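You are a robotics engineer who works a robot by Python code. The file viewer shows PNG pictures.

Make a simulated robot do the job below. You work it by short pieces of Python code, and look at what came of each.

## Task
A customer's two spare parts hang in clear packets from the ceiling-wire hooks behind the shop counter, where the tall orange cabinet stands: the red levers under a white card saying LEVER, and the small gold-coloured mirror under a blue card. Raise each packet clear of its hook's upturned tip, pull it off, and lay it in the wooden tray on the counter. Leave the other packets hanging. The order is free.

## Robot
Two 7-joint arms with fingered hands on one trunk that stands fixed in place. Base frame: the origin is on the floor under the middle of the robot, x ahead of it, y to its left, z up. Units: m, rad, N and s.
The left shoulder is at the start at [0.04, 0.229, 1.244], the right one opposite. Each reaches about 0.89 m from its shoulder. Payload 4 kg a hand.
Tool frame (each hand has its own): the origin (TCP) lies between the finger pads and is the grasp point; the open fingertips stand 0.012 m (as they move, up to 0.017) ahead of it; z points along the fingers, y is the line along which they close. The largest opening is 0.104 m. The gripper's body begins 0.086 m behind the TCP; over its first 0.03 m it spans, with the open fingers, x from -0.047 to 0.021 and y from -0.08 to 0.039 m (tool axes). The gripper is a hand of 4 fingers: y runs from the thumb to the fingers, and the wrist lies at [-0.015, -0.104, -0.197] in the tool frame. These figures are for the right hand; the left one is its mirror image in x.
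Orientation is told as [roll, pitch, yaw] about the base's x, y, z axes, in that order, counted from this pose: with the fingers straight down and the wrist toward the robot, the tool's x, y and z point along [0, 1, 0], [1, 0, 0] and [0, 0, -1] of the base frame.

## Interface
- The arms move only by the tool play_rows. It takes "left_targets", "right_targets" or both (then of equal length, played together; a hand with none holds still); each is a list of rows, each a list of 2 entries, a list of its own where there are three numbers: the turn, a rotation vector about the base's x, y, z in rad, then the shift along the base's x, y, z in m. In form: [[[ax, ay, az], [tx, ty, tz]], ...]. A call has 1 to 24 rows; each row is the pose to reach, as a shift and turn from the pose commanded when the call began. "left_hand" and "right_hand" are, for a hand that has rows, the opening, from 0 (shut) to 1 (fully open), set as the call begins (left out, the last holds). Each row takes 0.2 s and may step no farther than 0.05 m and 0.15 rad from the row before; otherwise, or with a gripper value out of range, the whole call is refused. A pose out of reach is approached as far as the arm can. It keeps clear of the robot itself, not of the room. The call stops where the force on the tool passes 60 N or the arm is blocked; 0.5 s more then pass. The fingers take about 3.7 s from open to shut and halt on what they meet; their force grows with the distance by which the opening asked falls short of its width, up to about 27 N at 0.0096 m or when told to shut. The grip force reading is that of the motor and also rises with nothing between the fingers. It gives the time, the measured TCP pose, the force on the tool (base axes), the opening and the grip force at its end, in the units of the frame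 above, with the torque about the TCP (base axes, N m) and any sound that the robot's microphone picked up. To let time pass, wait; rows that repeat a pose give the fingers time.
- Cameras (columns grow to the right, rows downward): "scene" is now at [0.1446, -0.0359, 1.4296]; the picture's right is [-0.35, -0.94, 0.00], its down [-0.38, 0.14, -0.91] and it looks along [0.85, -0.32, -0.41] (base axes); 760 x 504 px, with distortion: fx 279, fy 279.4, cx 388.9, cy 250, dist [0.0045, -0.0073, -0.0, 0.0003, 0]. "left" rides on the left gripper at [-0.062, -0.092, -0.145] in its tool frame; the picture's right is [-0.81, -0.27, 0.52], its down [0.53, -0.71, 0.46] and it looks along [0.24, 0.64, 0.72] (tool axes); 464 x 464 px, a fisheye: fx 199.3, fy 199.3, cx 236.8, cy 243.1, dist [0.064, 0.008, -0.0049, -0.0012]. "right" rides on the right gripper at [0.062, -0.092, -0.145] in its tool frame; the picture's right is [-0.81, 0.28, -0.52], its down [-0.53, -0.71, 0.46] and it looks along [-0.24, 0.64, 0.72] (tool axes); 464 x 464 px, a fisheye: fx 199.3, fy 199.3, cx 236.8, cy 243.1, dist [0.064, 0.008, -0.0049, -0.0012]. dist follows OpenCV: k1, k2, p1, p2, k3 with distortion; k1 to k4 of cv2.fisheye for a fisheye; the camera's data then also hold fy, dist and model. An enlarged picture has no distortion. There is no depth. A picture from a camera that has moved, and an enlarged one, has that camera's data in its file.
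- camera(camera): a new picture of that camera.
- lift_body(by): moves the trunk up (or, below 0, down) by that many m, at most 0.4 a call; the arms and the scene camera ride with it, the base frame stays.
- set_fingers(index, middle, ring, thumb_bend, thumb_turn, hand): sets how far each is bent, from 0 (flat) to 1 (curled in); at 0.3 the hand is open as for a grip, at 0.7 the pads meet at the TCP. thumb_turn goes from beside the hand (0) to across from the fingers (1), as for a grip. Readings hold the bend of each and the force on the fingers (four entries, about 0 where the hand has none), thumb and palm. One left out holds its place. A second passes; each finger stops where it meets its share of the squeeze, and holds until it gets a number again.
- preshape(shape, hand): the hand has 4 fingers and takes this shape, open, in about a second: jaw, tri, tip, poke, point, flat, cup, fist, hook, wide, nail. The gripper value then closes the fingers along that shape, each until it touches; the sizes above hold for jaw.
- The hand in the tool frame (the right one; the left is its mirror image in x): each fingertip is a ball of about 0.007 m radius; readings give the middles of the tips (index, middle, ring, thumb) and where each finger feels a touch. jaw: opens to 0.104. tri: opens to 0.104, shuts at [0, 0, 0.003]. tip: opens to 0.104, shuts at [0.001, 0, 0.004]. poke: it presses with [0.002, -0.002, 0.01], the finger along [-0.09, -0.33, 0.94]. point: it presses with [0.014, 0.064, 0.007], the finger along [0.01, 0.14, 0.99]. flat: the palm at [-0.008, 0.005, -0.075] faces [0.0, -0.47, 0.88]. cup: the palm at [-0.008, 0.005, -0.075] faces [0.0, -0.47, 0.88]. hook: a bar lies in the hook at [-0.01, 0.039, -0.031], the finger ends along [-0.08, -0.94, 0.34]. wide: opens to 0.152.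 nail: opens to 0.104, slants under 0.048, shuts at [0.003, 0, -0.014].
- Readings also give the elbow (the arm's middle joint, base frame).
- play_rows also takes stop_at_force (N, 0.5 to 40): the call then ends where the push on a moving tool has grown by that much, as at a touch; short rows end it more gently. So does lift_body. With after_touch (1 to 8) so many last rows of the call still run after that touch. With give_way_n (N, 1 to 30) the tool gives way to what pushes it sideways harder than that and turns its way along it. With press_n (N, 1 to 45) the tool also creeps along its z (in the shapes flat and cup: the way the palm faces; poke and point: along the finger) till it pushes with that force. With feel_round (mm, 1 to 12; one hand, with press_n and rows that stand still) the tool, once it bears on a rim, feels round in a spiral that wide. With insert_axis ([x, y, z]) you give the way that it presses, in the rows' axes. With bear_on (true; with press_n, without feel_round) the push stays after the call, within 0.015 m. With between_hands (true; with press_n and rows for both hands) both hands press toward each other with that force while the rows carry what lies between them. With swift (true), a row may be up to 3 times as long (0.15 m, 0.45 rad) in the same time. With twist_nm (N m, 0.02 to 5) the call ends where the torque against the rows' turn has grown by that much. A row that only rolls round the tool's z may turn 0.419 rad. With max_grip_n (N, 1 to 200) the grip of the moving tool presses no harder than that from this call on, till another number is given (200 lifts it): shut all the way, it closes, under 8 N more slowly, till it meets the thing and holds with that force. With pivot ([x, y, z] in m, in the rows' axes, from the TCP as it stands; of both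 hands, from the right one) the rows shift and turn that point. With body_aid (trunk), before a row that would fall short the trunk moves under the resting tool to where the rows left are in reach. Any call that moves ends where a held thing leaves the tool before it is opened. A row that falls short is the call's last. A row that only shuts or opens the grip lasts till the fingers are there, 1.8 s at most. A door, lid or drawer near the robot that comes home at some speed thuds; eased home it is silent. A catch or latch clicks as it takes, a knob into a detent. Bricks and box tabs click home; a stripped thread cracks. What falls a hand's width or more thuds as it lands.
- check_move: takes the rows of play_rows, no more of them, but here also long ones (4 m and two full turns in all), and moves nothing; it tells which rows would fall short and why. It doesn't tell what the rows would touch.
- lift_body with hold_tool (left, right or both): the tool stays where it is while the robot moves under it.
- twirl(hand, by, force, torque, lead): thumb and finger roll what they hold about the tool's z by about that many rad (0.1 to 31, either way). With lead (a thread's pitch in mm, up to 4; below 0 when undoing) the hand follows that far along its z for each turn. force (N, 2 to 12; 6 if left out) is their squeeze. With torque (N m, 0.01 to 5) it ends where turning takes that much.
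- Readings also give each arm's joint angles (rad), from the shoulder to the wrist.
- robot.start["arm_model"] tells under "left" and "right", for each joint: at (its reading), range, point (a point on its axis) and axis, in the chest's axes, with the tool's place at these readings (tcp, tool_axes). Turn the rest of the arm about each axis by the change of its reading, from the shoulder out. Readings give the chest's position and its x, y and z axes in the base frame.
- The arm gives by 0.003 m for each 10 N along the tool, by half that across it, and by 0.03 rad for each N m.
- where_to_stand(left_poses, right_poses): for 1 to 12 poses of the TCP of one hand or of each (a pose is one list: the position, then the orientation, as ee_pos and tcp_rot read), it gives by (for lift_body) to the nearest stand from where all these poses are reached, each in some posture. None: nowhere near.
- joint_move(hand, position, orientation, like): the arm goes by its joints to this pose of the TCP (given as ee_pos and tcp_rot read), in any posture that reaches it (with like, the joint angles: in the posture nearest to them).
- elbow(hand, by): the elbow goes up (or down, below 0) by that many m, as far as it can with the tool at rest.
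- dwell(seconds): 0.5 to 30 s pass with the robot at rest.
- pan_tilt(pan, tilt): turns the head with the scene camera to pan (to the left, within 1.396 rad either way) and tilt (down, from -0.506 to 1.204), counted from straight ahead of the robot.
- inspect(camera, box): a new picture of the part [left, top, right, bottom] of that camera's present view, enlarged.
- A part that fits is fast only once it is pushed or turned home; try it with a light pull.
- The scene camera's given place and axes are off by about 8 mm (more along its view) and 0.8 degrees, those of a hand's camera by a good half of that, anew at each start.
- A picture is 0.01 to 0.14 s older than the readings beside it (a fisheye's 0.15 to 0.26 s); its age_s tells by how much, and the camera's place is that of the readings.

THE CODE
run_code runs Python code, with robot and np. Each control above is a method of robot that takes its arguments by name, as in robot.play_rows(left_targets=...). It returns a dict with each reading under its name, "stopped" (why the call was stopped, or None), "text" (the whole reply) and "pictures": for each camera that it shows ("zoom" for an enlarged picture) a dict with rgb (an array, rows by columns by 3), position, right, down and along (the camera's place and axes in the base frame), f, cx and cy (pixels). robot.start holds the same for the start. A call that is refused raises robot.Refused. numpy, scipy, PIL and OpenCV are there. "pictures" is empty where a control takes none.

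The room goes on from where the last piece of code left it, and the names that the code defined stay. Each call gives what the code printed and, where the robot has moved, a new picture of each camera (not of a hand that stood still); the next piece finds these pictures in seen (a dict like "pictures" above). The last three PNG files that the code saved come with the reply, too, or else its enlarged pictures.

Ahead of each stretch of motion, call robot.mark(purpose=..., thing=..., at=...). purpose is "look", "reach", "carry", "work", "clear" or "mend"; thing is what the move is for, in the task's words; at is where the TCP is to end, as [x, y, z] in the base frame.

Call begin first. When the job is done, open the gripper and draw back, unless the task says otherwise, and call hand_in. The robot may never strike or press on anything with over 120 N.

Request:
begin()

```text
The code runs in /workdir/runs/start0.
time: 0.0
left_ee_pos: [0.3128, 0.0196, 1.4647]
left_tcp_rot: [0.001, 0.002, 0.002]
left_contact_force: [-0.6, 0.2, -0.3]
left_torque: [0.01, 0.01, 0.01]
left_opening: 0.1037
left_gripper_force: 0.0
left_shape: jaw
left_bend: [0.3, 0.3, 0.3, 0.3, 0.97]
left_finger forces: [0.0, 0.0, 0.1, 0.0, 0.1, 0.1]
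left_fingertips: [[-0.0057, 0.0581, 0.0025], [0.0117, 0.0587, 0.0042], [0.0282, 0.0599, 0.0], [0.0002, -0.0591, 0.0021]]
left_joint angles: [2.531, 0.335, -1.216, 1.674, 1.93, -1.976, 1.464]
left_elbow: [0.2214, 0.3116, 1.5241]
right_ee_pos: [0.3061, -0.333, 1.5245]
right_tcp_rot: [0.0, 0.0, -0.001]
right_contact_force: [-0.5, 0.1, -0.2]
right_torque: [0.0, 0.0, 0.0]
right_opening: 0.1036
right_gripper_force: 0.1
right_shape: jaw
right_bend: [0.3, 0.3, 0.3, 0.3, 0.97]
right_finger forces: [0.0, 0.0, 0.0, 0.1, 0.0, 0.1]
right_fingertips: [[0.0061, 0.0577, 0.003], [-0.0115, 0.0587, 0.0037], [-0.0279, 0.0586, -0.0004], [0.0003, -0.0585, 0.0018]]
right_joint angles: [0.29, 2.354, 0.667, 1.552, 2.293, -1.709, 0.442]
right_elbow: [-0.0126, -0.461, 1.4964]
trunk travel left (down, up): [-0.449, 0.058]
chest position: [0.0168, 0.0004, 1.2435]
chest axes: [[0.9999, -0.0002, -0.0132], [0.0002, 1.0, 0.0], [0.0132, 0.0, 0.9999]]
head pan, tilt: [-0.358, 0.407]
at 0 s; pictures: scene, right, left
```

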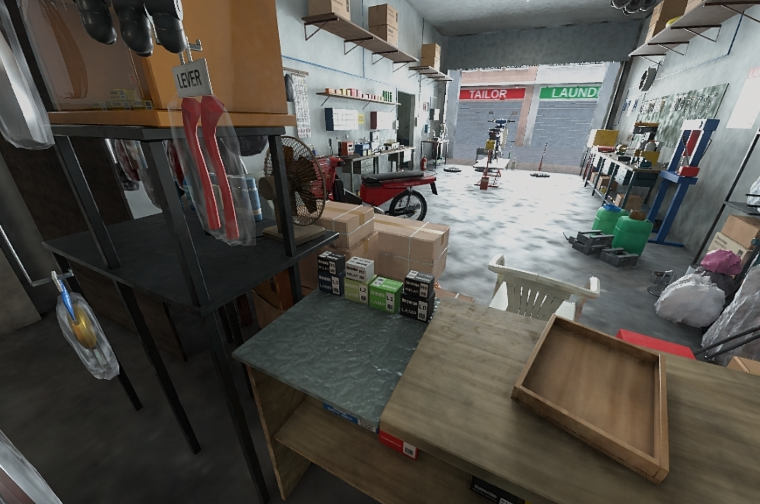

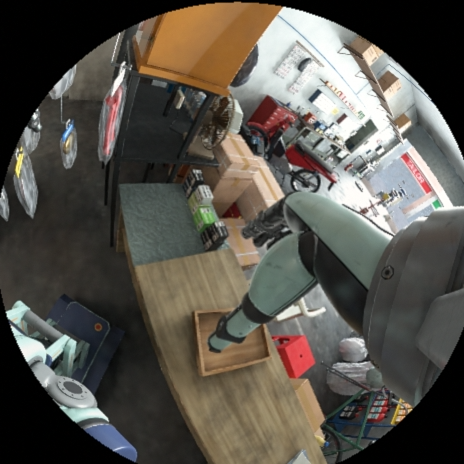

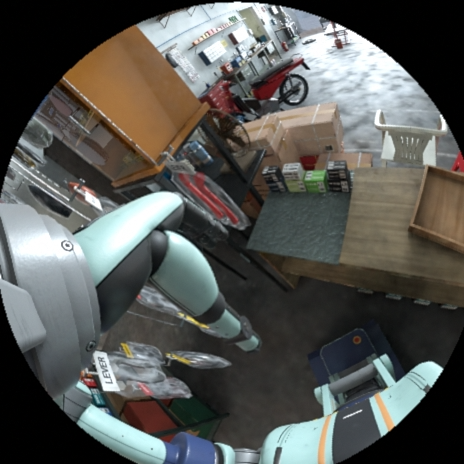

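```python
import json
s=robot.start
print(s.keys())
for k,v in s['pictures'].items():
    print(k,{a:(b if a!='rgb' else b.shape) for a,b in v.items()})
print(s['arm_model'])
r=robot.inspect(camera='scene',box=[130,10,330,260])
print(r['text'])
z1=r['pictures']['zoom']
print({a:(b if a!='rgb' else b.shape) for a,b in z1.items()})
r=robot.inspect(camera='scene',box=[10,240,170,400])
z2=r['pictures']['zoom']
r=robot.inspect(camera='right',box=[0,40,160,230])
z3=r['pictures']['zoom']
```

```text
dict_keys(['stopped', 'text', 'time', 'left_ee_pos', 'left_tcp_rot', 'left_contact_force', 'left_torque', 'left_opening', 'left_gripper_force', 'left_shape', 'left_bend', 'left_finger forces', 'left_fingertips', 'left_joint angles', 'left_elbow', 'right_ee_pos', 'right_tcp_rot', 'right_contact_force', 'right_torque', 'right_opening', 'right_gripper_force', 'right_shape', 'right_bend', 'right_finger forces', 'right_fingertips', 'right_joint angles', 'right_elbow', 'trunk travel left (down, up)', 'chest position', 'chest axes', 'head pan, tilt', 'pictures', 'arm_model'])
scene {'position': array([ 0.1446, -0.0359,  1.4296]), 'right': array([-0.3502, -0.9367,  0.0046]), 'down': array([-0.3828,  0.1387, -0.9134]), 'along': array([ 0.8549, -0.3216, -0.4071]), 'f': 279.0, 'cx': 388.9, 'cy': 250.0, 'fy': 279.4, 'dist': array([ 0.0045, -0.0073, -0.    ,  0.0003,  0.    ]), 'model': 'radial', 'age_s': 0.039, 'rgb': (504, 760, 3)}
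right {'position': array([ 0.214 , -0.2692,  1.6693]), 'right': array([ 0.2743, -0.8102,  0.518 ]), 'down': array([-0.7128, -0.5329, -0.4561]), 'along': array([ 0.6455, -0.2442, -0.7237]), 'f': 199.3, 'cx': 236.8, 'cy': 243.1, 'fy': 199.3, 'dist': array([ 0.064 ,  0.008 , -0.0049, -0.0012]), 'model': 'fisheye', 'age_s': 0.185, 'rgb': (464, 464, 3)}
left {'position': array([ 0.2222, -0.0447,  1.6099]), 'right': array([-0.2755, -0.8089, -0.5194]), 'down': array([-0.7128,  0.5344, -0.4543]), 'along': array([ 0.645 ,  0.245 , -0.7238]), 'f': 199.3, 'cx': 236.8, 'cy': 243.1, 'fy': 199.3, 'dist': array([ 0.064 ,  0.008 , -0.0049, -0.0012]), 'model': 'fisheye', 'age_s': 0.222, 'rgb': (464, 464, 3)}
{'left': {'at': [2.5309, 0.3351, -1.21597, 1.67395, 1.92946, -1.97606, 1.46468], 'range': [[-1.15192, 2.96706], [-0.40143, 2.56563], [-2.56563, 2.56563], [0.03491, 2.51327], [-2.86234, 2.86234], [-2.00713, 2.00713], [-3.00197, 3.00197]], 'point': [[0.0236, 0.158, 0.0007], [0.0236, 0.2289, 0.0007], [0.0785, 0.2629, 0.0814], [0.2032, 0.3153, 0.2834], [0.202, 0.2301, 0.3455], [0.1659, 0.0339, 0.4244], [0.2001, 0.034, 0.3813]], 'axis': [[0.0, -1.0, 0.0], [-0.8267, 0.0, 0.5626], [-0.5313, -0.3289, -0.7807], [0.8395, -0.3282, -0.433], [0.168, 0.9147, -0.3676], [-0.7786, -0.1056, -0.6186], [-0.6219, -0.0021, 0.7831]], 'slides': [False, False, False, False, False, False, False], 'tcp': [0.2754, 0.0194, 0.2298], 'tool_axes': [[-0.0011, 1.0, 0.0019], [0.9997, 0.001, 0.0254], [0.0254, 0.0019, -0.9997]]}, 'right': {'at': [0.2906, 2.3548, 0.66602, 1.5516, 2.29389, -1.7092, 0.44157], 'range': [[-1.15192, 2.96706], [-0.40143, 2.56563], [-2.56563, 2.56563], [0.03491, 2.51327], [-2.86234, 2.86234], [-2.00713, 2.00713], [-3.00197, 3.00197]], 'point': [[0.0236, -0.1579, 0.0007], [0.0236, -0.2289, 0.0007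], [0.0018, -0.3021, 0.0703], [-0.0303, -0.4596, 0.2527], [0.025, -0.4387, 0.34], [0.157, -0.348, 0.4827], [0.1913, -0.3481, 0.4397]], 'axis': [[0.0, -1.0, 0.0], [-0.9542, 0.0, -0.2991], [-0.2112, -0.7081, 0.6738], [-0.7561, 0.5552, 0.3465], [0.6153, 0.4226, 0.6654], [0.3331, -0.9045, 0.2665], [0.6227, -0.0012, -0.7825]], 'slides': [False, False, False, False, False, False, False], 'tcp': [0.2667, -0.3333, 0.2883], 'tool_axes': [[0.0014, 1.0, -0.0004], [0.9997, -0.0014, 0.0264], [0.0264, -0.0005, -0.9997]]}}
2.00 times; it has an f, cx and cy of its own
{'position': array([ 0.1446, -0.0359,  1.4296]), 'right': array([-0.3502, -0.9367,  0.0046]), 'down': array([-0.3828,  0.1387, -0.9134]), 'along': array([ 0.8549, -0.3216, -0.4071]), 'f': 557.0, 'cx': 700.5, 'cy': 484.6, 'age_s': 0.039, 'rgb': (505, 760, 3)}
at 0 s; pictures: 002_zoom.png, 003_zoom.png, 004_zoom.png
```

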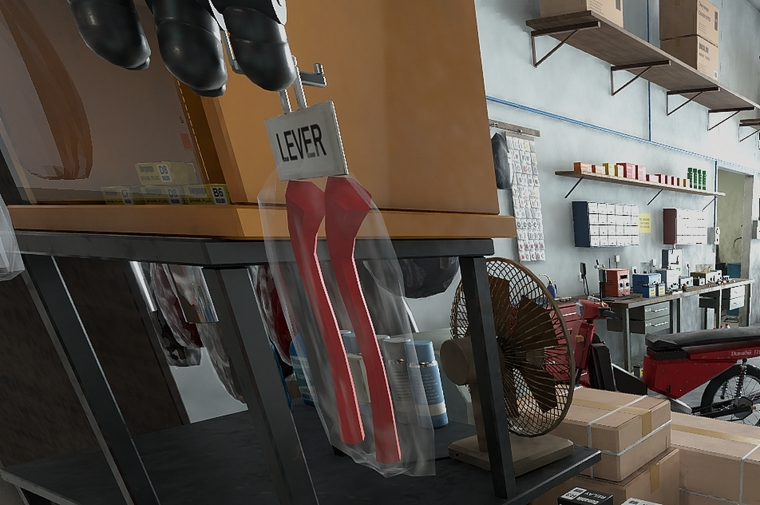

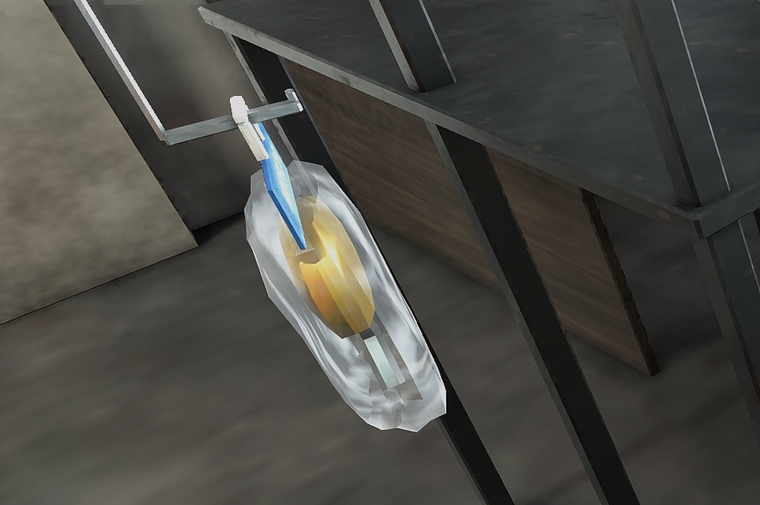

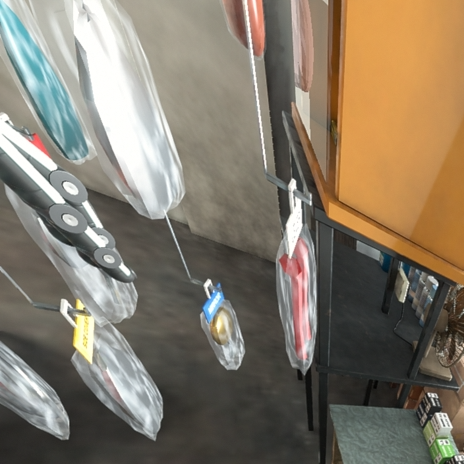

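```python
from PIL import Image
import cv2
def save(p,name,scale=1):
    im=Image.fromarray(p['rgb'] if isinstance(p,dict) else p)
    if scale!=1: im=im.resize((int(im.width*scale),int(im.height*scale)),Image.LANCZOS)
    im.save(name)
def insp(cam,box):
    r=robot.inspect(camera=cam,box=box); return r['pictures']['zoom']
zl1=insp('left',[60,260,260,440]); save(zl1,'a.png',2)
zl2=insp('left',[140,130,270,260]); save(zl2,'b.png',2)
zr1=insp('right',[85,45,145,125]); save(zr1,'c.png',2)
for z in (zl1,zl2,zr1): print({a:(b if a!='rgb' else b.shape) for a,b in z.items()})
```

```text
{'position': array([ 0.2222, -0.0447,  1.6099]), 'right': array([-0.2755, -0.8089, -0.5194]), 'down': array([-0.7128,  0.5344, -0.4543]), 'along': array([ 0.645 ,  0.245 , -0.7238]), 'f': 201.4, 'cx': 431.6, 'cy': 32.1, 'age_s': 0.222, 'rgb': (464, 464, 3)}
{'position': array([ 0.2222, -0.0447,  1.6099]), 'right': array([-0.2755, -0.8089, -0.5194]), 'down': array([-0.7128,  0.5344, -0.4543]), 'along': array([ 0.645 ,  0.245 , -0.7238]), 'f': 610.8, 'cx': 350.3, 'cy': 408.4, 'age_s': 0.222, 'rgb': (464, 464, 3)}
{'position': array([ 0.214 , -0.2692,  1.6693]), 'right': array([ 0.2743, -0.8102,  0.518 ]), 'down': array([-0.7128, -0.5329, -0.4561]), 'along': array([ 0.6455, -0.2442, -0.7237]), 'f': 289.8, 'cx': 621.4, 'cy': 621.4, 'age_s': 0.185, 'rgb': (464, 464, 3)}
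at 0 s; pictures: a.png, b.png, c.png
```

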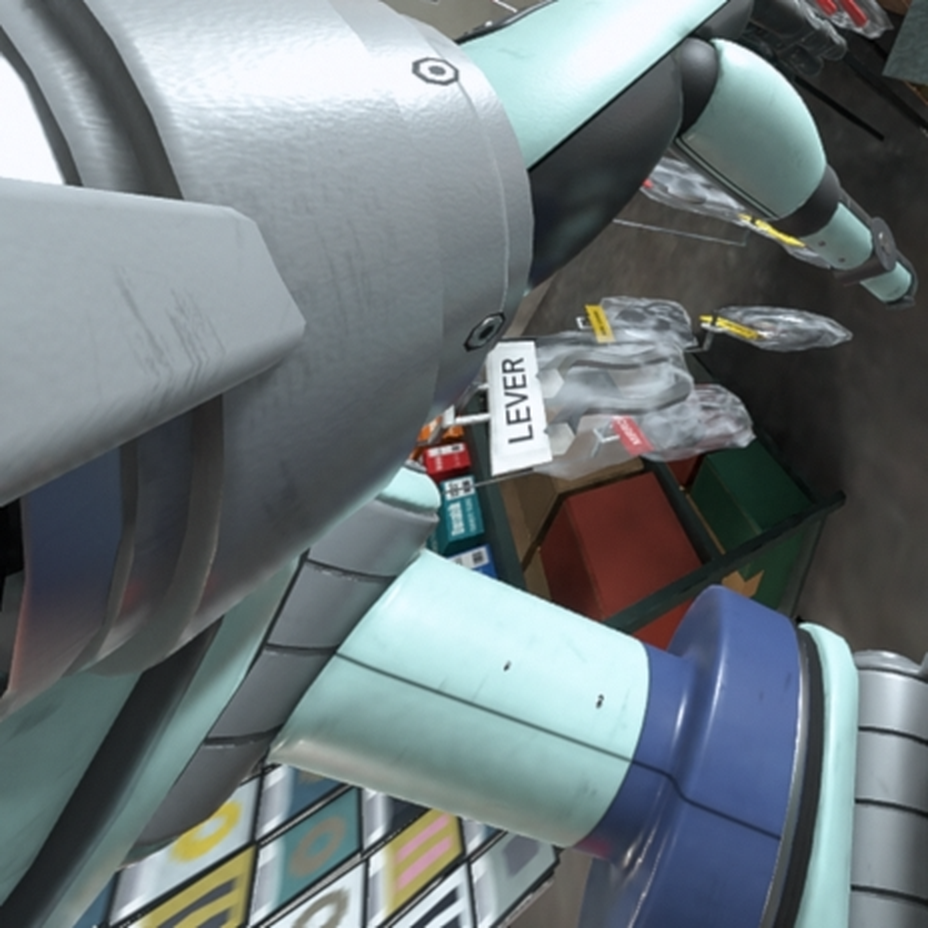

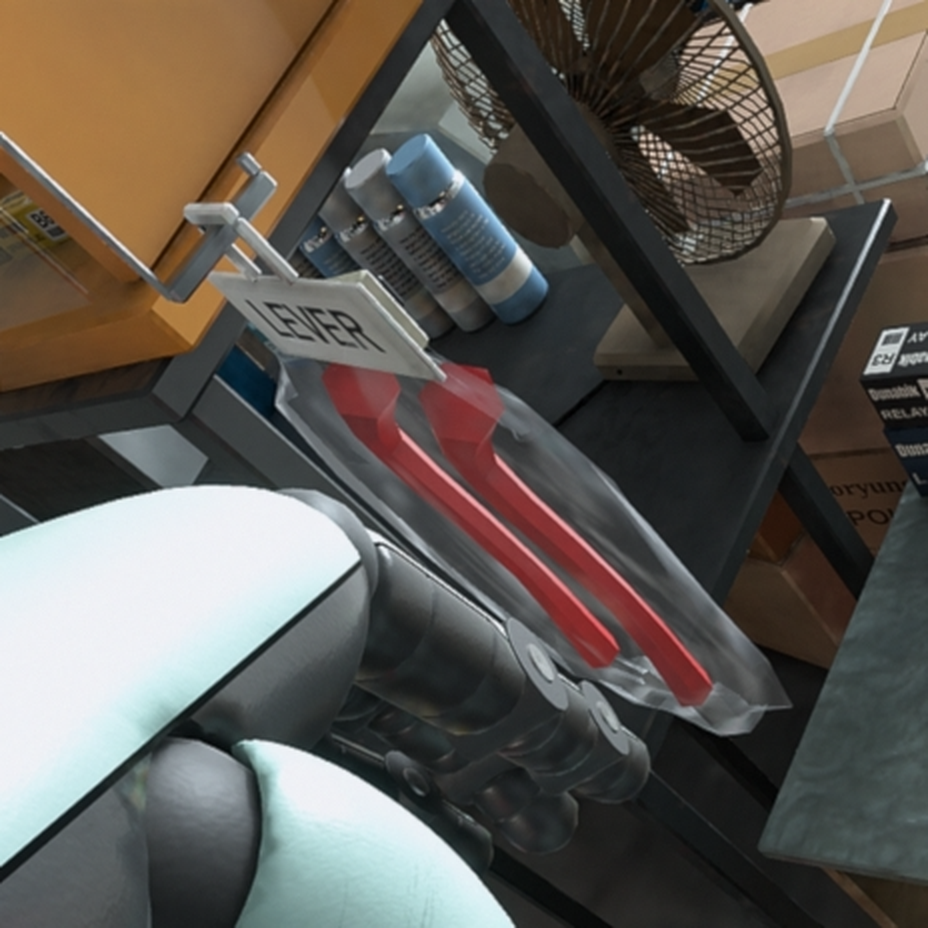

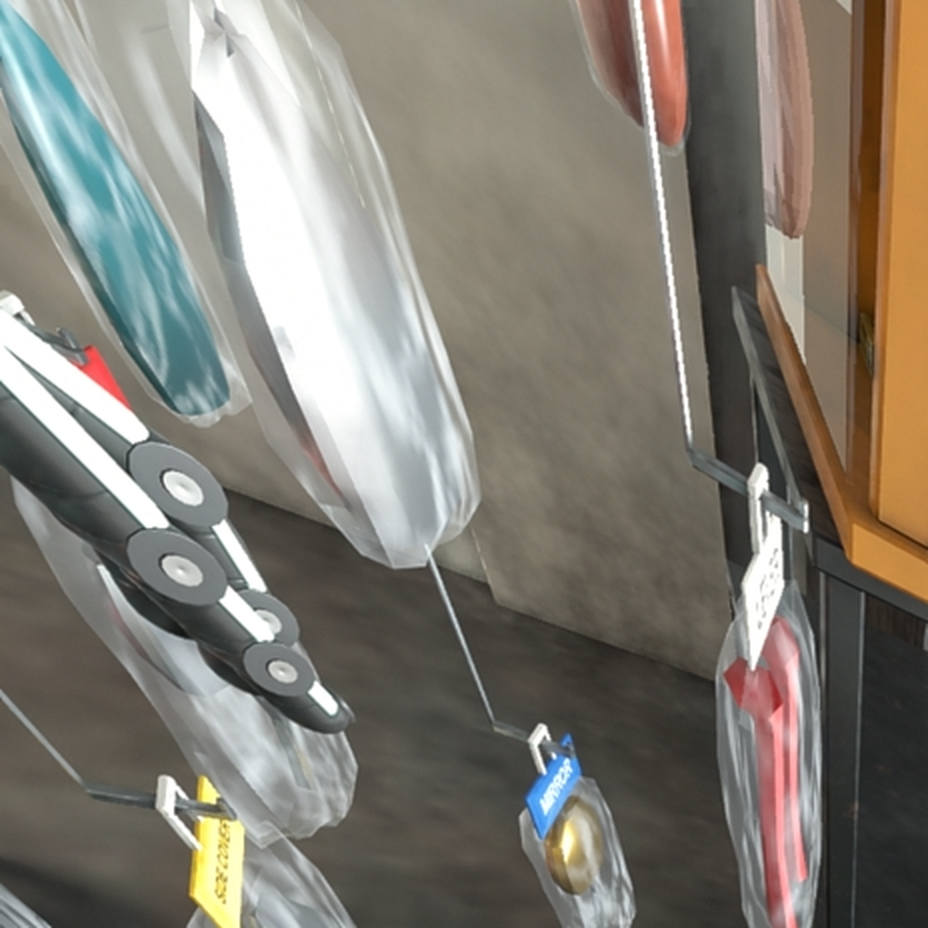

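```python
def ray(p,u,v):
    fx=p['f']; fy=p.get('fy',fx)
    K=np.array([[fx,0,p['cx']],[0,fy,p['cy']],[0,0,1.]])
    pt=np.array([[[u,v]]],float)
    if p.get('model')=='fisheye':
        x=(u-p['cx'])/fx;y=(v-p['cy'])/fy
        td=np.hypot(x,y);k=p['dist'];t=td
        for i in range(30):
            fv=t*(1+k[0]*t**2+k[1]*t**4+k[2]*t**6+k[3]*t**8)-td
            df=1+3*k[0]*t**2+5*k[1]*t**4+7*k[2]*t**6+9*k[3]*t**8
            t-=fv/df
        d=np.array([np.sin(t)*x/td,np.sin(t)*y/td,np.cos(t)])
    elif 'dist' in p:
        xy=cv2.undistortPoints(pt,K,np.array(p['dist']))[0,0]; d=np.array([xy[0],xy[1],1])
    else:
        d=np.array([(u-p['cx'])/fx,(v-p['cy'])/fy,1])
    w=d[0]*np.array(p['right'])+d[1]*np.array(p['down'])+d[2]*np.array(p['along'])
    return np.array(p['position']),w/np.linalg.norm(w)
def proj(p,X):
    X=np.atleast_2d(X)-p['position']
    c=np.stack([X@p['right'],X@p['down'],X@p['along']],1)
    fx=p['f']; fy=p.get('fy',fx)
    if p.get('model')=='fisheye':
        r=np.hypot(c[:,0],c[:,1]);t=np.arctan2(r,c[:,2]);k=p['dist']
        td=t*(1+k[0]*t**2+k[1]*t**4+k[2]*t**6+k[3]*t**8)
        x=td*c[:,0]/r;y=td*c[:,1]/r
    else:
        x=c[:,0]/c[:,2];y=c[:,1]/c[:,2]
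        if 'dist' in p:
            k=p['dist'];r2=x*x+y*y;f=1+k[0]*r2+k[1]*r2**2+k[4]*r2**3
            x,y=x*f+2*k[2]*x*y+k[3]*(r2+2*x*x),y*f+k[2]*(r2+2*y*y)+2*k[3]*x*y
    return np.stack([x*fx+p['cx'],y*fy+p['cy']],1)
def tri(*obs):
    A=np.zeros((3,3));b=np.zeros(3);rs=[]
    for p,u,v in obs:
        o,d=ray(p,u,v);M=np.eye(3)-np.outer(d,d);A+=M;b+=M@o;rs.append((o,M))
    X=np.linalg.solve(A,b)
    return X.round(4),[round(float(np.linalg.norm(M@(X-o))),4) for o,M in rs]
np.set_printoptions(precision=4,suppress=True)
print('lever tip top',tri((z1,318,65),(zl2,245/2,158/2),(zr1,805/2,502/2)))
print('lever tip corner',tri((z1,323,83),(zl2,270/2,185/2),(zr1,805/2,527/2)))
print('lever hook corner',tri((z1,236,69),(zl2,175/2,295/2),(zr1,692/2,458/2)))
print('card top right',tri((z1,332,101),(zl2,365/2,272/2),(zr1,745/2,597/2)))
print('card bot right',tri((z1,347,174),(zl2,443/2,378/2),(zr1,753/2,668/2)))
print('card top left',tri((z1,266,119),(zl2,210/2,275/2),(zr1,778/2,520/2)))
print('mirror hook corner',tri((z2,167,138),(zr1,495/2,727/2)))
print('mirror loop top',tri((z2,238,99),(zr1,540/2,730/2)))
print('mirror card bottom near',tri((z2,303,250),(zr1,541/2,838/2)))
print('mirror card top near',tri((z2,268,190),(zr1,527/2,797/2)))
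S=robot.start['pictures']
robot.mark(purpose='look',thing='the hanging packets',at=[0.3128,0.0196,1.4647])
r=robot.pan_tilt(pan=0.95,tilt=0.25)
print(r['text'])
```

```text
lever tip top (array([0.6007, 0.0367, 1.5173]), [0.0039, 0.0055, 0.0044])
lever tip corner (array([0.5999, 0.0363, 1.5085]), [0.0039, 0.0056, 0.0045])
lever hook corner (array([0.5791, 0.0728, 1.5088]), [0.003, 0.0042, 0.0041])
card top right (array([0.5456, 0.0234, 1.4912]), [0.0035, 0.0033, 0.0059])
card bot right (array([0.5504, 0.0267, 1.4575]), [0.0035, 0.0051, 0.0045])
card top left (array([0.63  , 0.0762, 1.4916]), [0.0044, 0.0055, 0.0066])
mirror hook corner (array([0.6357, 0.3155, 1.222 ]), [0.0039, 0.0039])
mirror loop top (array([0.6533, 0.2975, 1.2298]), [0.0038, 0.0038])
mirror card bottom near (array([0.6102, 0.2756, 1.1671]), [0.0036, 0.0036])
mirror card top near (array([0.6119, 0.2769, 1.2   ]), [0.0037, 0.0037])
time: 1.9
left_ee_pos: [0.3128, 0.02, 1.4643]
left_tcp_rot: [0.002, 0.002, 0.004]
left_contact_force: [0.5, 0.3, -0.1]
left_torque: [0.02, -0.04, 0.02]
left_opening: 0.1037
left_gripper_force: 0.0
left_shape: jaw
left_bend: [0.3, 0.3, 0.3, 0.3, 0.97]
left_finger forces: [0.0, 0.0, 0.1, 0.1, 0.0, 0.0]
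left_fingertips: [[-0.0057, 0.0581, 0.0025], [0.0117, 0.0587, 0.0042], [0.0282, 0.0599, 0.0], [0.0002, -0.0591, 0.0021]]
left_joint angles: [2.531, 0.335, -1.215, 1.676, 1.93, -1.977, 1.464]
left_elbow: [0.224, 0.3177, 1.5225]
right_ee_pos: [0.3059, -0.3346, 1.5234]
right_tcp_rot: [0.0, 0.0, -0.001]
right_contact_force: [-0.4, -1.0, -0.6]
right_torque: [0.01, 0.02, 0.0]
right_opening: 0.1036
right_gripper_force: 0.1
right_shape: jaw
right_bend: [0.3, 0.3, 0.3, 0.3, 0.97]
right_finger forces: [0.0, 0.0, 0.0, 0.1, 0.0, 0.0]
right_fingertips: [[0.0061, 0.0577, 0.003], [-0.0115, 0.0587, 0.0037], [-0.0279, 0.0586, -0.0004], [0.0003, -0.0585, 0.0018]]
right_joint angles: [0.291, 2.353, 0.665, 1.553, 2.293, -1.71, 0.442]
right_elbow: [-0.0136, -0.461, 1.4962]
trunk travel left (down, up): [-0.449, 0.058]
chest position: [0.0168, 0.0004, 1.2435]
chest axes: [[0.9999, -0.0002, -0.0131], [0.0002, 1.0, 0.0], [0.0131, 0.0, 0.9999]]
head pan, tilt: [0.949, 0.25]
at 2 s; pictures: scene
```

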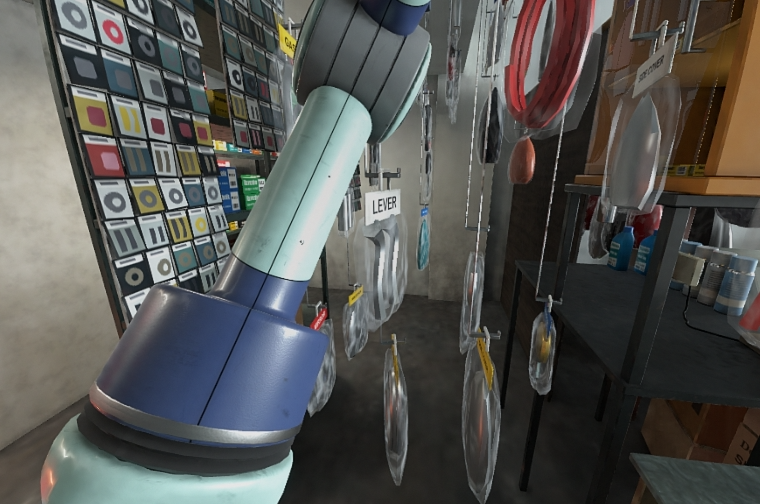

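```python
S2=seen['scene']
print({a:(b if a!='rgb' else b.shape) for a,b in S2.items()})
z4=insp('scene',[500,280,590,400]); save(z4,'a.png',1.5)
z5=insp('scene',[520,285,570,335]); save(z5,'b.png',1.5)
save(S2,'c.png',2)
for z in (z4,z5): print({a:(b if a!='rgb' else b.shape) for a,b in z.items()})
```

```text
{'position': array([0.1093, 0.0841, 1.4464]), 'right': array([ 0.8131, -0.5821, -0.0107]), 'down': array([-0.156 , -0.2002, -0.9673]), 'along': array([ 0.5609,  0.7881, -0.2536]), 'f': 279.0, 'cx': 388.9, 'cy': 250.0, 'fy': 279.4, 'dist': array([ 0.0045, -0.0073, -0.    ,  0.0003,  0.    ]), 'model': 'radial', 'age_s': 0.042, 'rgb': (504, 760, 3)}
{'position': array([0.1093, 0.0841, 1.4464]), 'right': array([ 0.8131, -0.5821, -0.0107]), 'down': array([-0.156 , -0.2002, -0.9673]), 'along': array([ 0.5609,  0.7881, -0.2536]), 'f': 1173.2, 'cx': -276.3, 'cy': -125.8, 'age_s': 0.042, 'rgb': (505, 760, 3)}
{'position': array([0.1093, 0.0841, 1.4464]), 'right': array([ 0.8131, -0.5821, -0.0107]), 'down': array([-0.156 , -0.2002, -0.9673]), 'along': array([ 0.5609,  0.7881, -0.2536]), 'f': 2818.9, 'cx': -1195.6, 'cy': -352.6, 'age_s': 0.042, 'rgb': (505, 760, 3)}
at 2 s; pictures: a.png, b.png, c.png
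```

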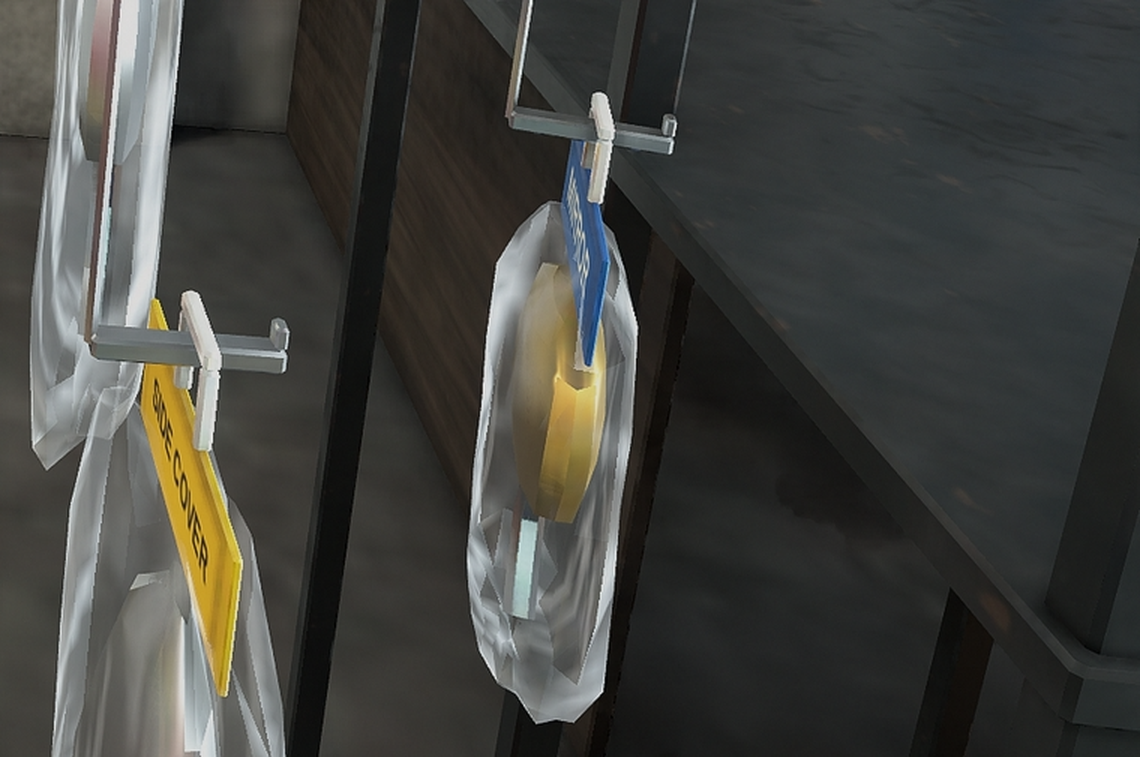

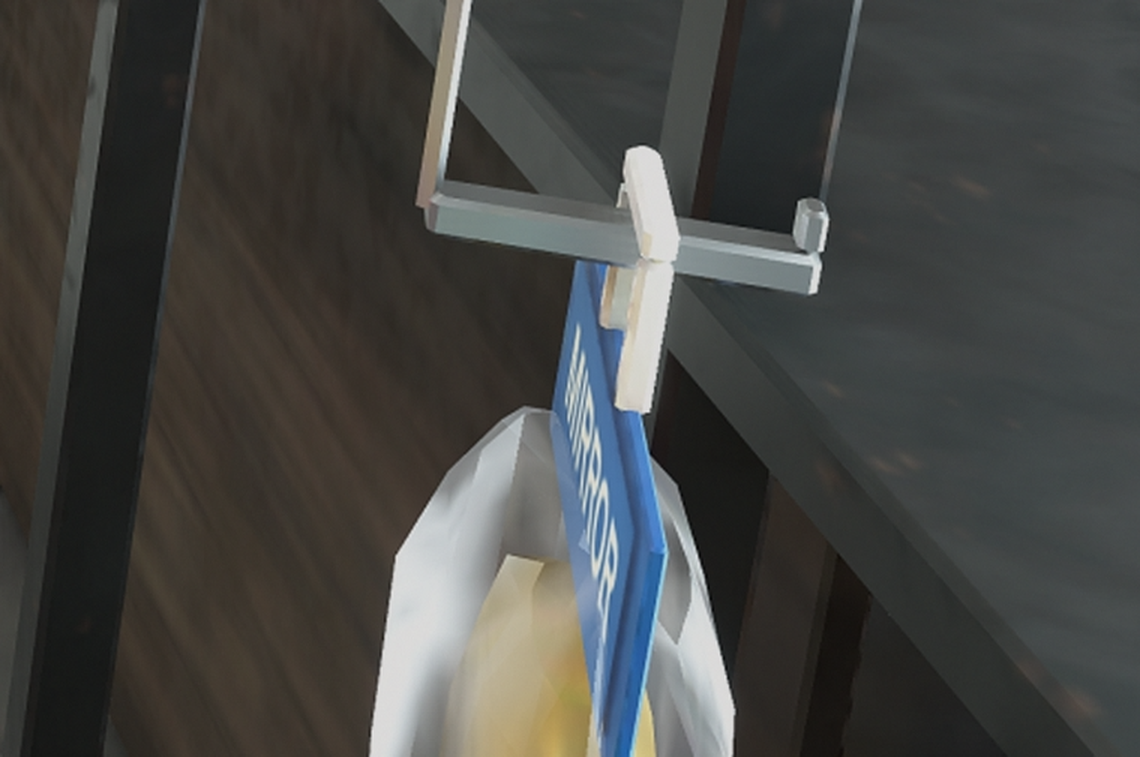

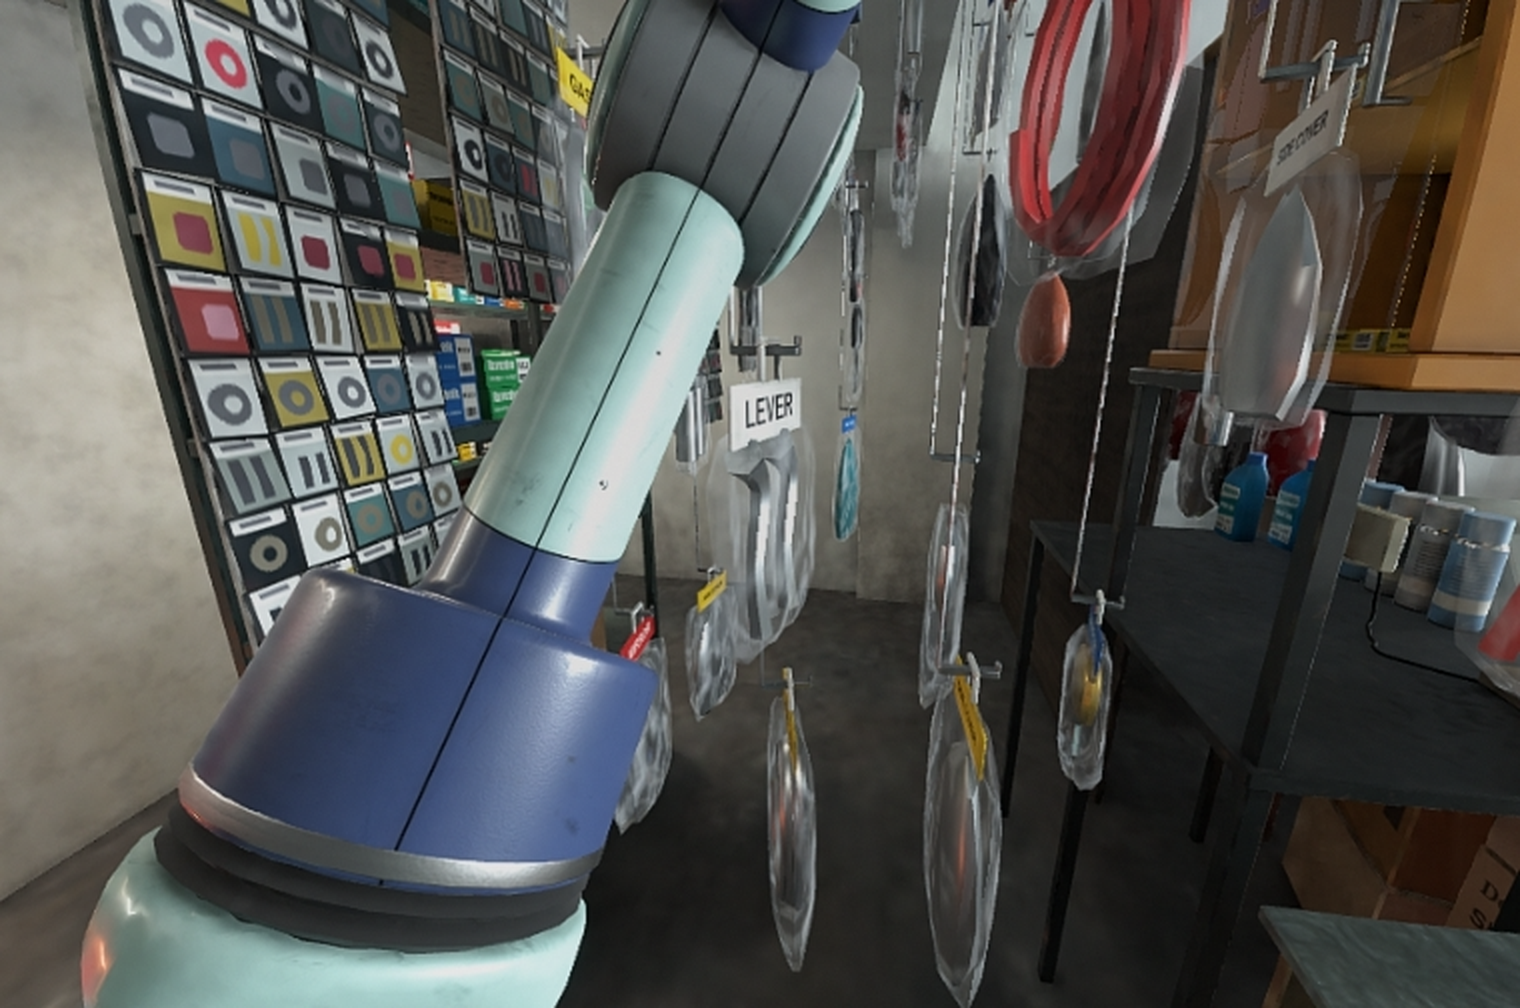

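```python
S0=S['scene'];R0=S['right'];L0=S['left']
print('m hook corner',tri((z2,167,138),(zr1,495/2,727/2),(z5,432/1.5,212/1.5)))
print('m hook corner sc',tri((z2,167,138),(z5,432/1.5,212/1.5)))
print('m tip corner sc',tri((z2,299,106),(z5,815/1.5,268/1.5)))
print('m tip top sc',tri((z2,291,92),(z5,811/1.5,203/1.5)))
print('m card near top',tri((z2,270,192),(zr1,527/2,797/2),(z5,657/1.5,552/1.5)))
print('m card near bot',tri((z2,303,250),(zr1,541/2,838/2),(z4,588/1.5,366/1.5)))
print('m bottom',tri((z2,415,425),(z3,232,369),(z4,555/1.5,715/1.5)))
print('y1 hook corner',tri((z4,93/1.5,345/1.5),(zr1,88/2,793/2)))
print('y1 card near top',tri((z4,238/1.5,560/1.5),(zr1,192/2,893/2)))
print('y1 bottom',tri((S2,482,502),(z3,154,438)))
print('sidecover white bottom',tri((S2,632,213),(zr1,415/2,563/2),(S0,35,147)))
zr2=insp('right',[180,290,290,390]); save(zr2,'a.png',2)
save(R0,'b.png',3)
save(S0,'c.png',2)
```

```text
m hook corner (array([0.6477, 0.33  , 1.2112]), [0.0076, 0.0041, 0.0053])
m hook corner sc (array([0.6573, 0.3368, 1.2087]), [0.0061, 0.0061])
m tip corner sc (array([0.6767, 0.2976, 1.2093]), [0.0055, 0.0055])
m tip top sc (array([0.683 , 0.3017, 1.2151]), [0.0054, 0.0054])
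m card near top (array([0.6213, 0.2877, 1.1895]), [0.0064, 0.0028, 0.0046])
m card near bot (array([0.6199, 0.2871, 1.1559]), [0.0071, 0.0033, 0.005])
m bottom (array([0.6341, 0.2883, 1.0248]), [0.009, 0.006, 0.0045])
y1 hook corner (array([0.4304, 0.3229, 1.2076]), [0.0029, 0.0029])
y1 card near top (array([0.4163, 0.2713, 1.1866]), [0.0018, 0.0018])
y1 bottom (array([0.4092, 0.2628, 0.9533]), [0.0016, 0.0016])
sidecover white bottom (array([0.5292, 0.1823, 1.4043]), [0.0024, 0.0068, 0.0072])
at 2 s; pictures: a.png, b.png, c.png
```

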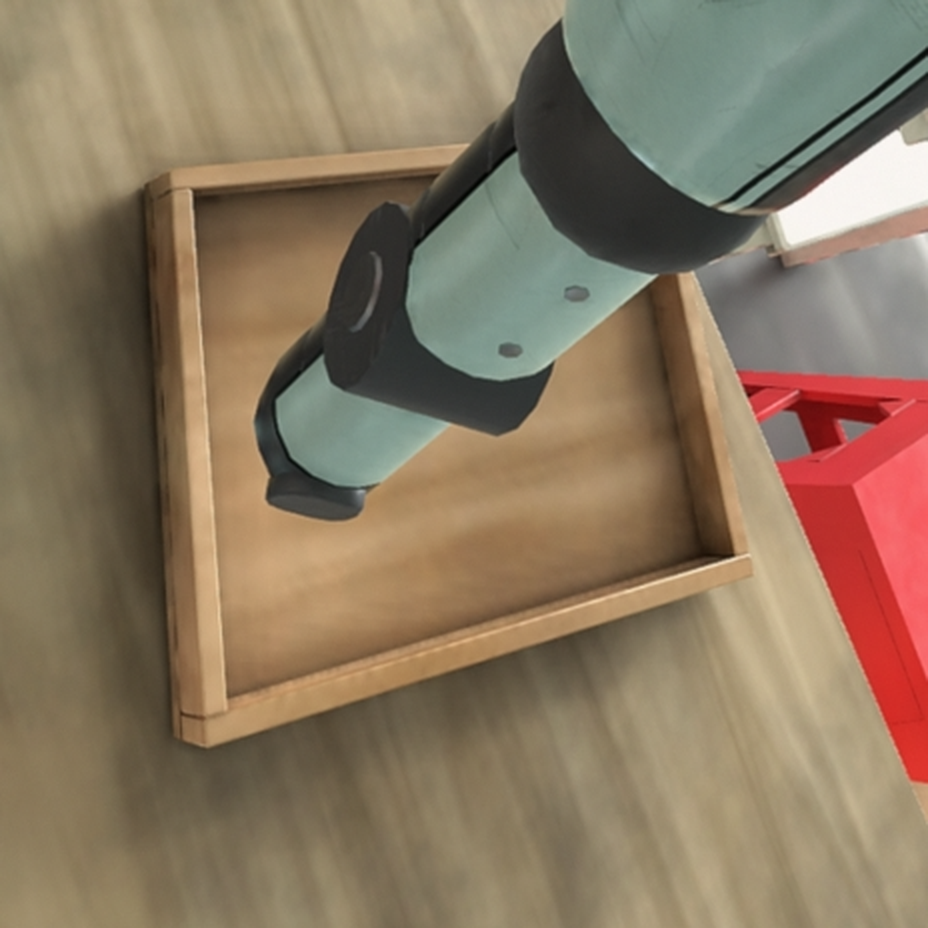

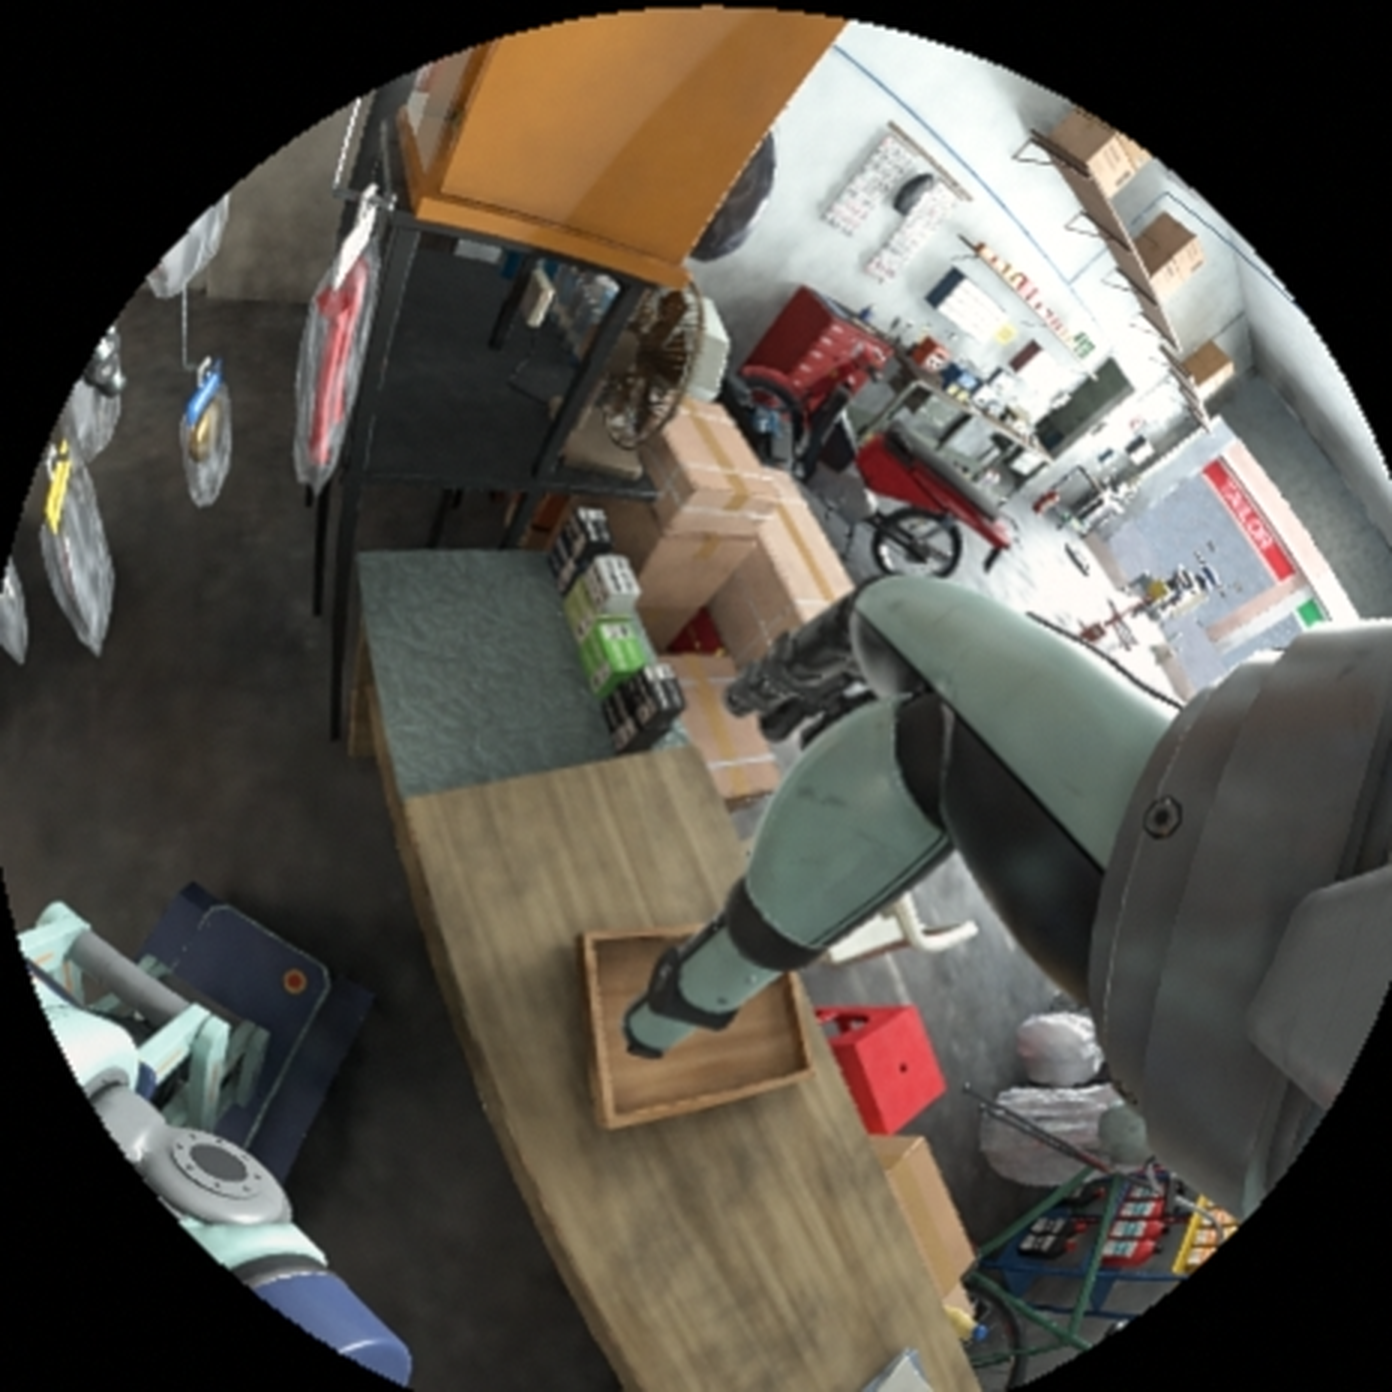

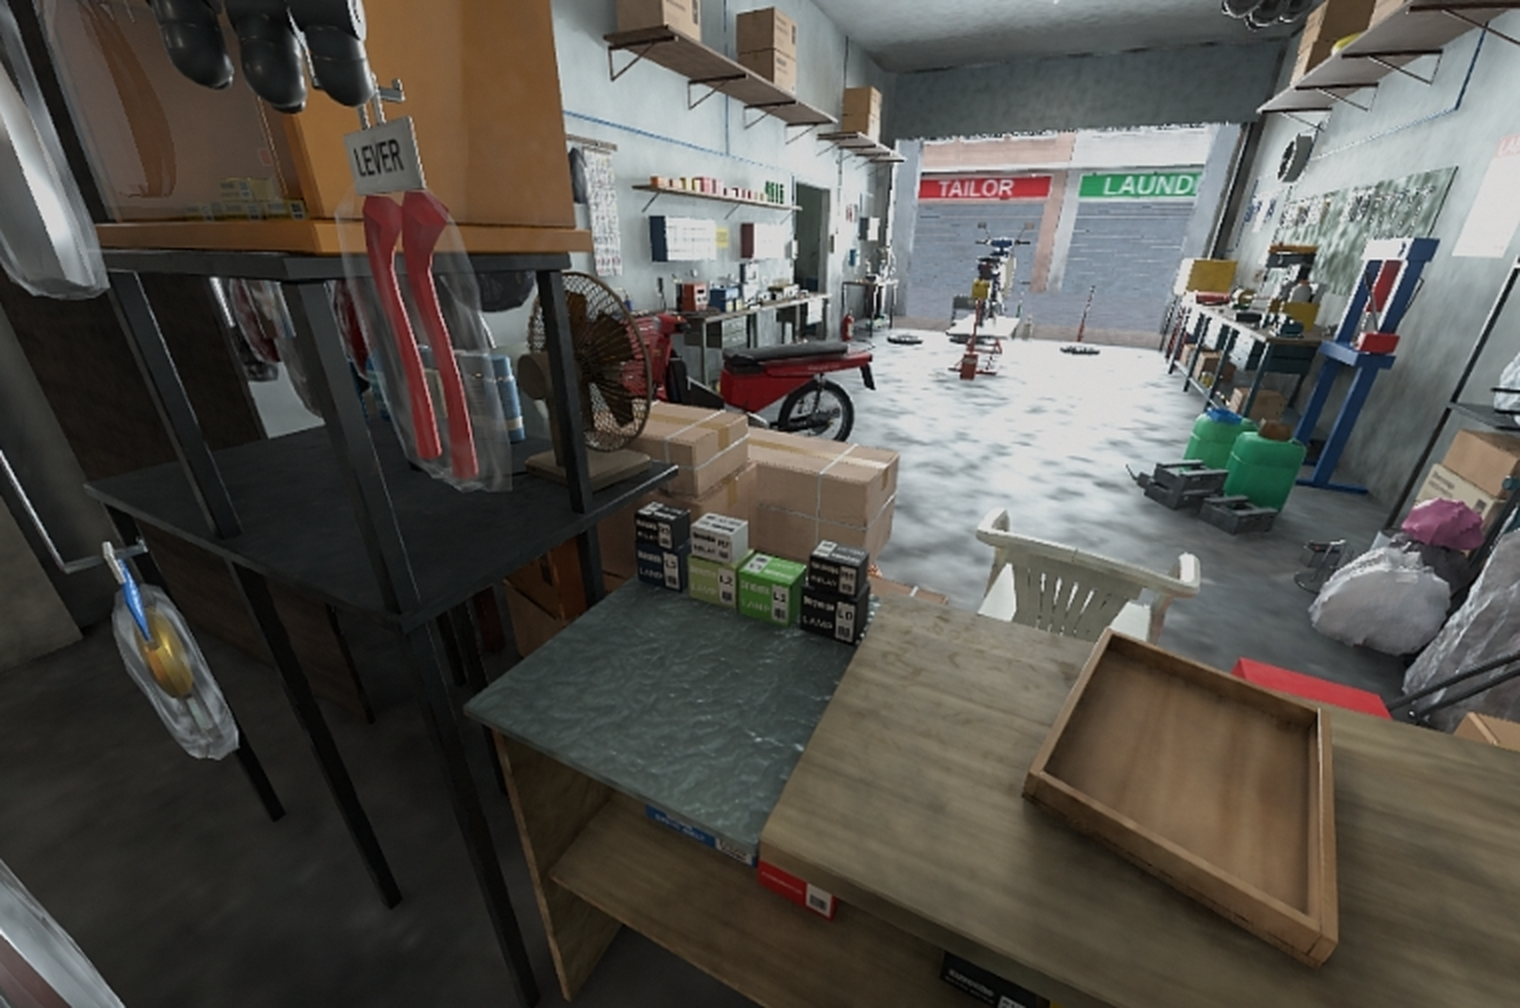

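```python
print('tray near-left',tri((S0,1030/2,771/2),(zr2,165/2,172/2),(L0,410,226)))
print('tray near-right',tri((S0,1337/2,945/2),(zr2,205/2,745/2)))
print('tray far-right',tri((S0,1331/2,708/2),(zr2,751/2,573/2)))
print('tray far-left',tri((S0,1106/2,627/2),(L0,427,165)))
print('counter corner',tri((S0,465/2,707/2),(R0,359/3,551/3),(L0,247,250),(S2,1262/2,907/2)))
print('wood corner',tri((S0,760/2,836/2),(R0,407/3,798/3),(L0,338,263)))
print('rack shelf corner',tri((S0,403/2,618/2),(R0,345/3,478/3),(S2,1255/2,770/2)))
print('rack shelf far',tri((S0,85/2,485/2),(S2,1030/2,522/2)))
print('rack shelf right',tri((S0,677/2,466/2),(R0,655/3,495/3),(zl2,890/2,202/2)))
print('orange corner',tri((z1,235,207),(zr1,850/2,525/2),(S2,1418/2,358/2)))
print('lever bottom R',tri((z1,432,475),(zl2,790/2,707/2)))
print('lever red end R',tri((z1,388,462),(zl2,693/2,703/2),(z3,304,360)))
print('lever red end L',tri((z1,352,443),(zl2,600/2,665/2)))
save(L0,'a.png',3)
```

```text
tray near-left (array([ 0.47  , -0.4629,  0.8861]), [0.0056, 0.0041, 0.0095])
tray near-right (array([ 0.2423, -0.6077,  0.8671]), [0.0035, 0.0035])
tray far-right (array([ 0.4127, -0.9019,  0.8928]), [0.0058, 0.0058])
tray far-left (array([ 0.602 , -0.7085,  0.9356]), [0.0064, 0.0064])
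counter corner (array([0.8482, 0.1693, 0.8354]), [0.0133, 0.0086, 0.0159, 0.0077])
wood corner (array([ 0.5328, -0.1589,  0.8365]), [0.0076, 0.0059, 0.0123])
rack shelf corner (array([0.8304, 0.196 , 1.0069]), [0.0112, 0.007, 0.0075])
rack shelf far (array([1.5254, 0.8724, 1.0051]), [0.014, 0.014])
rack shelf right (array([ 1.1995, -0.2082,  1.0312]), [0.0087, 0.0047, 0.0133])
orange corner (array([0.8075, 0.1585, 1.4444]), [0.0071, 0.0012, 0.0065])
lever bottom R (array([0.5376, 0.0156, 1.2797]), [0.0028, 0.0028])
lever red end R (array([0.5836, 0.047 , 1.2696]), [0.0064, 0.0094, 0.0097])
lever red end L (array([0.6167, 0.078 , 1.2839]), [0.0051, 0.0051])
at 2 s; pictures: a.png
```

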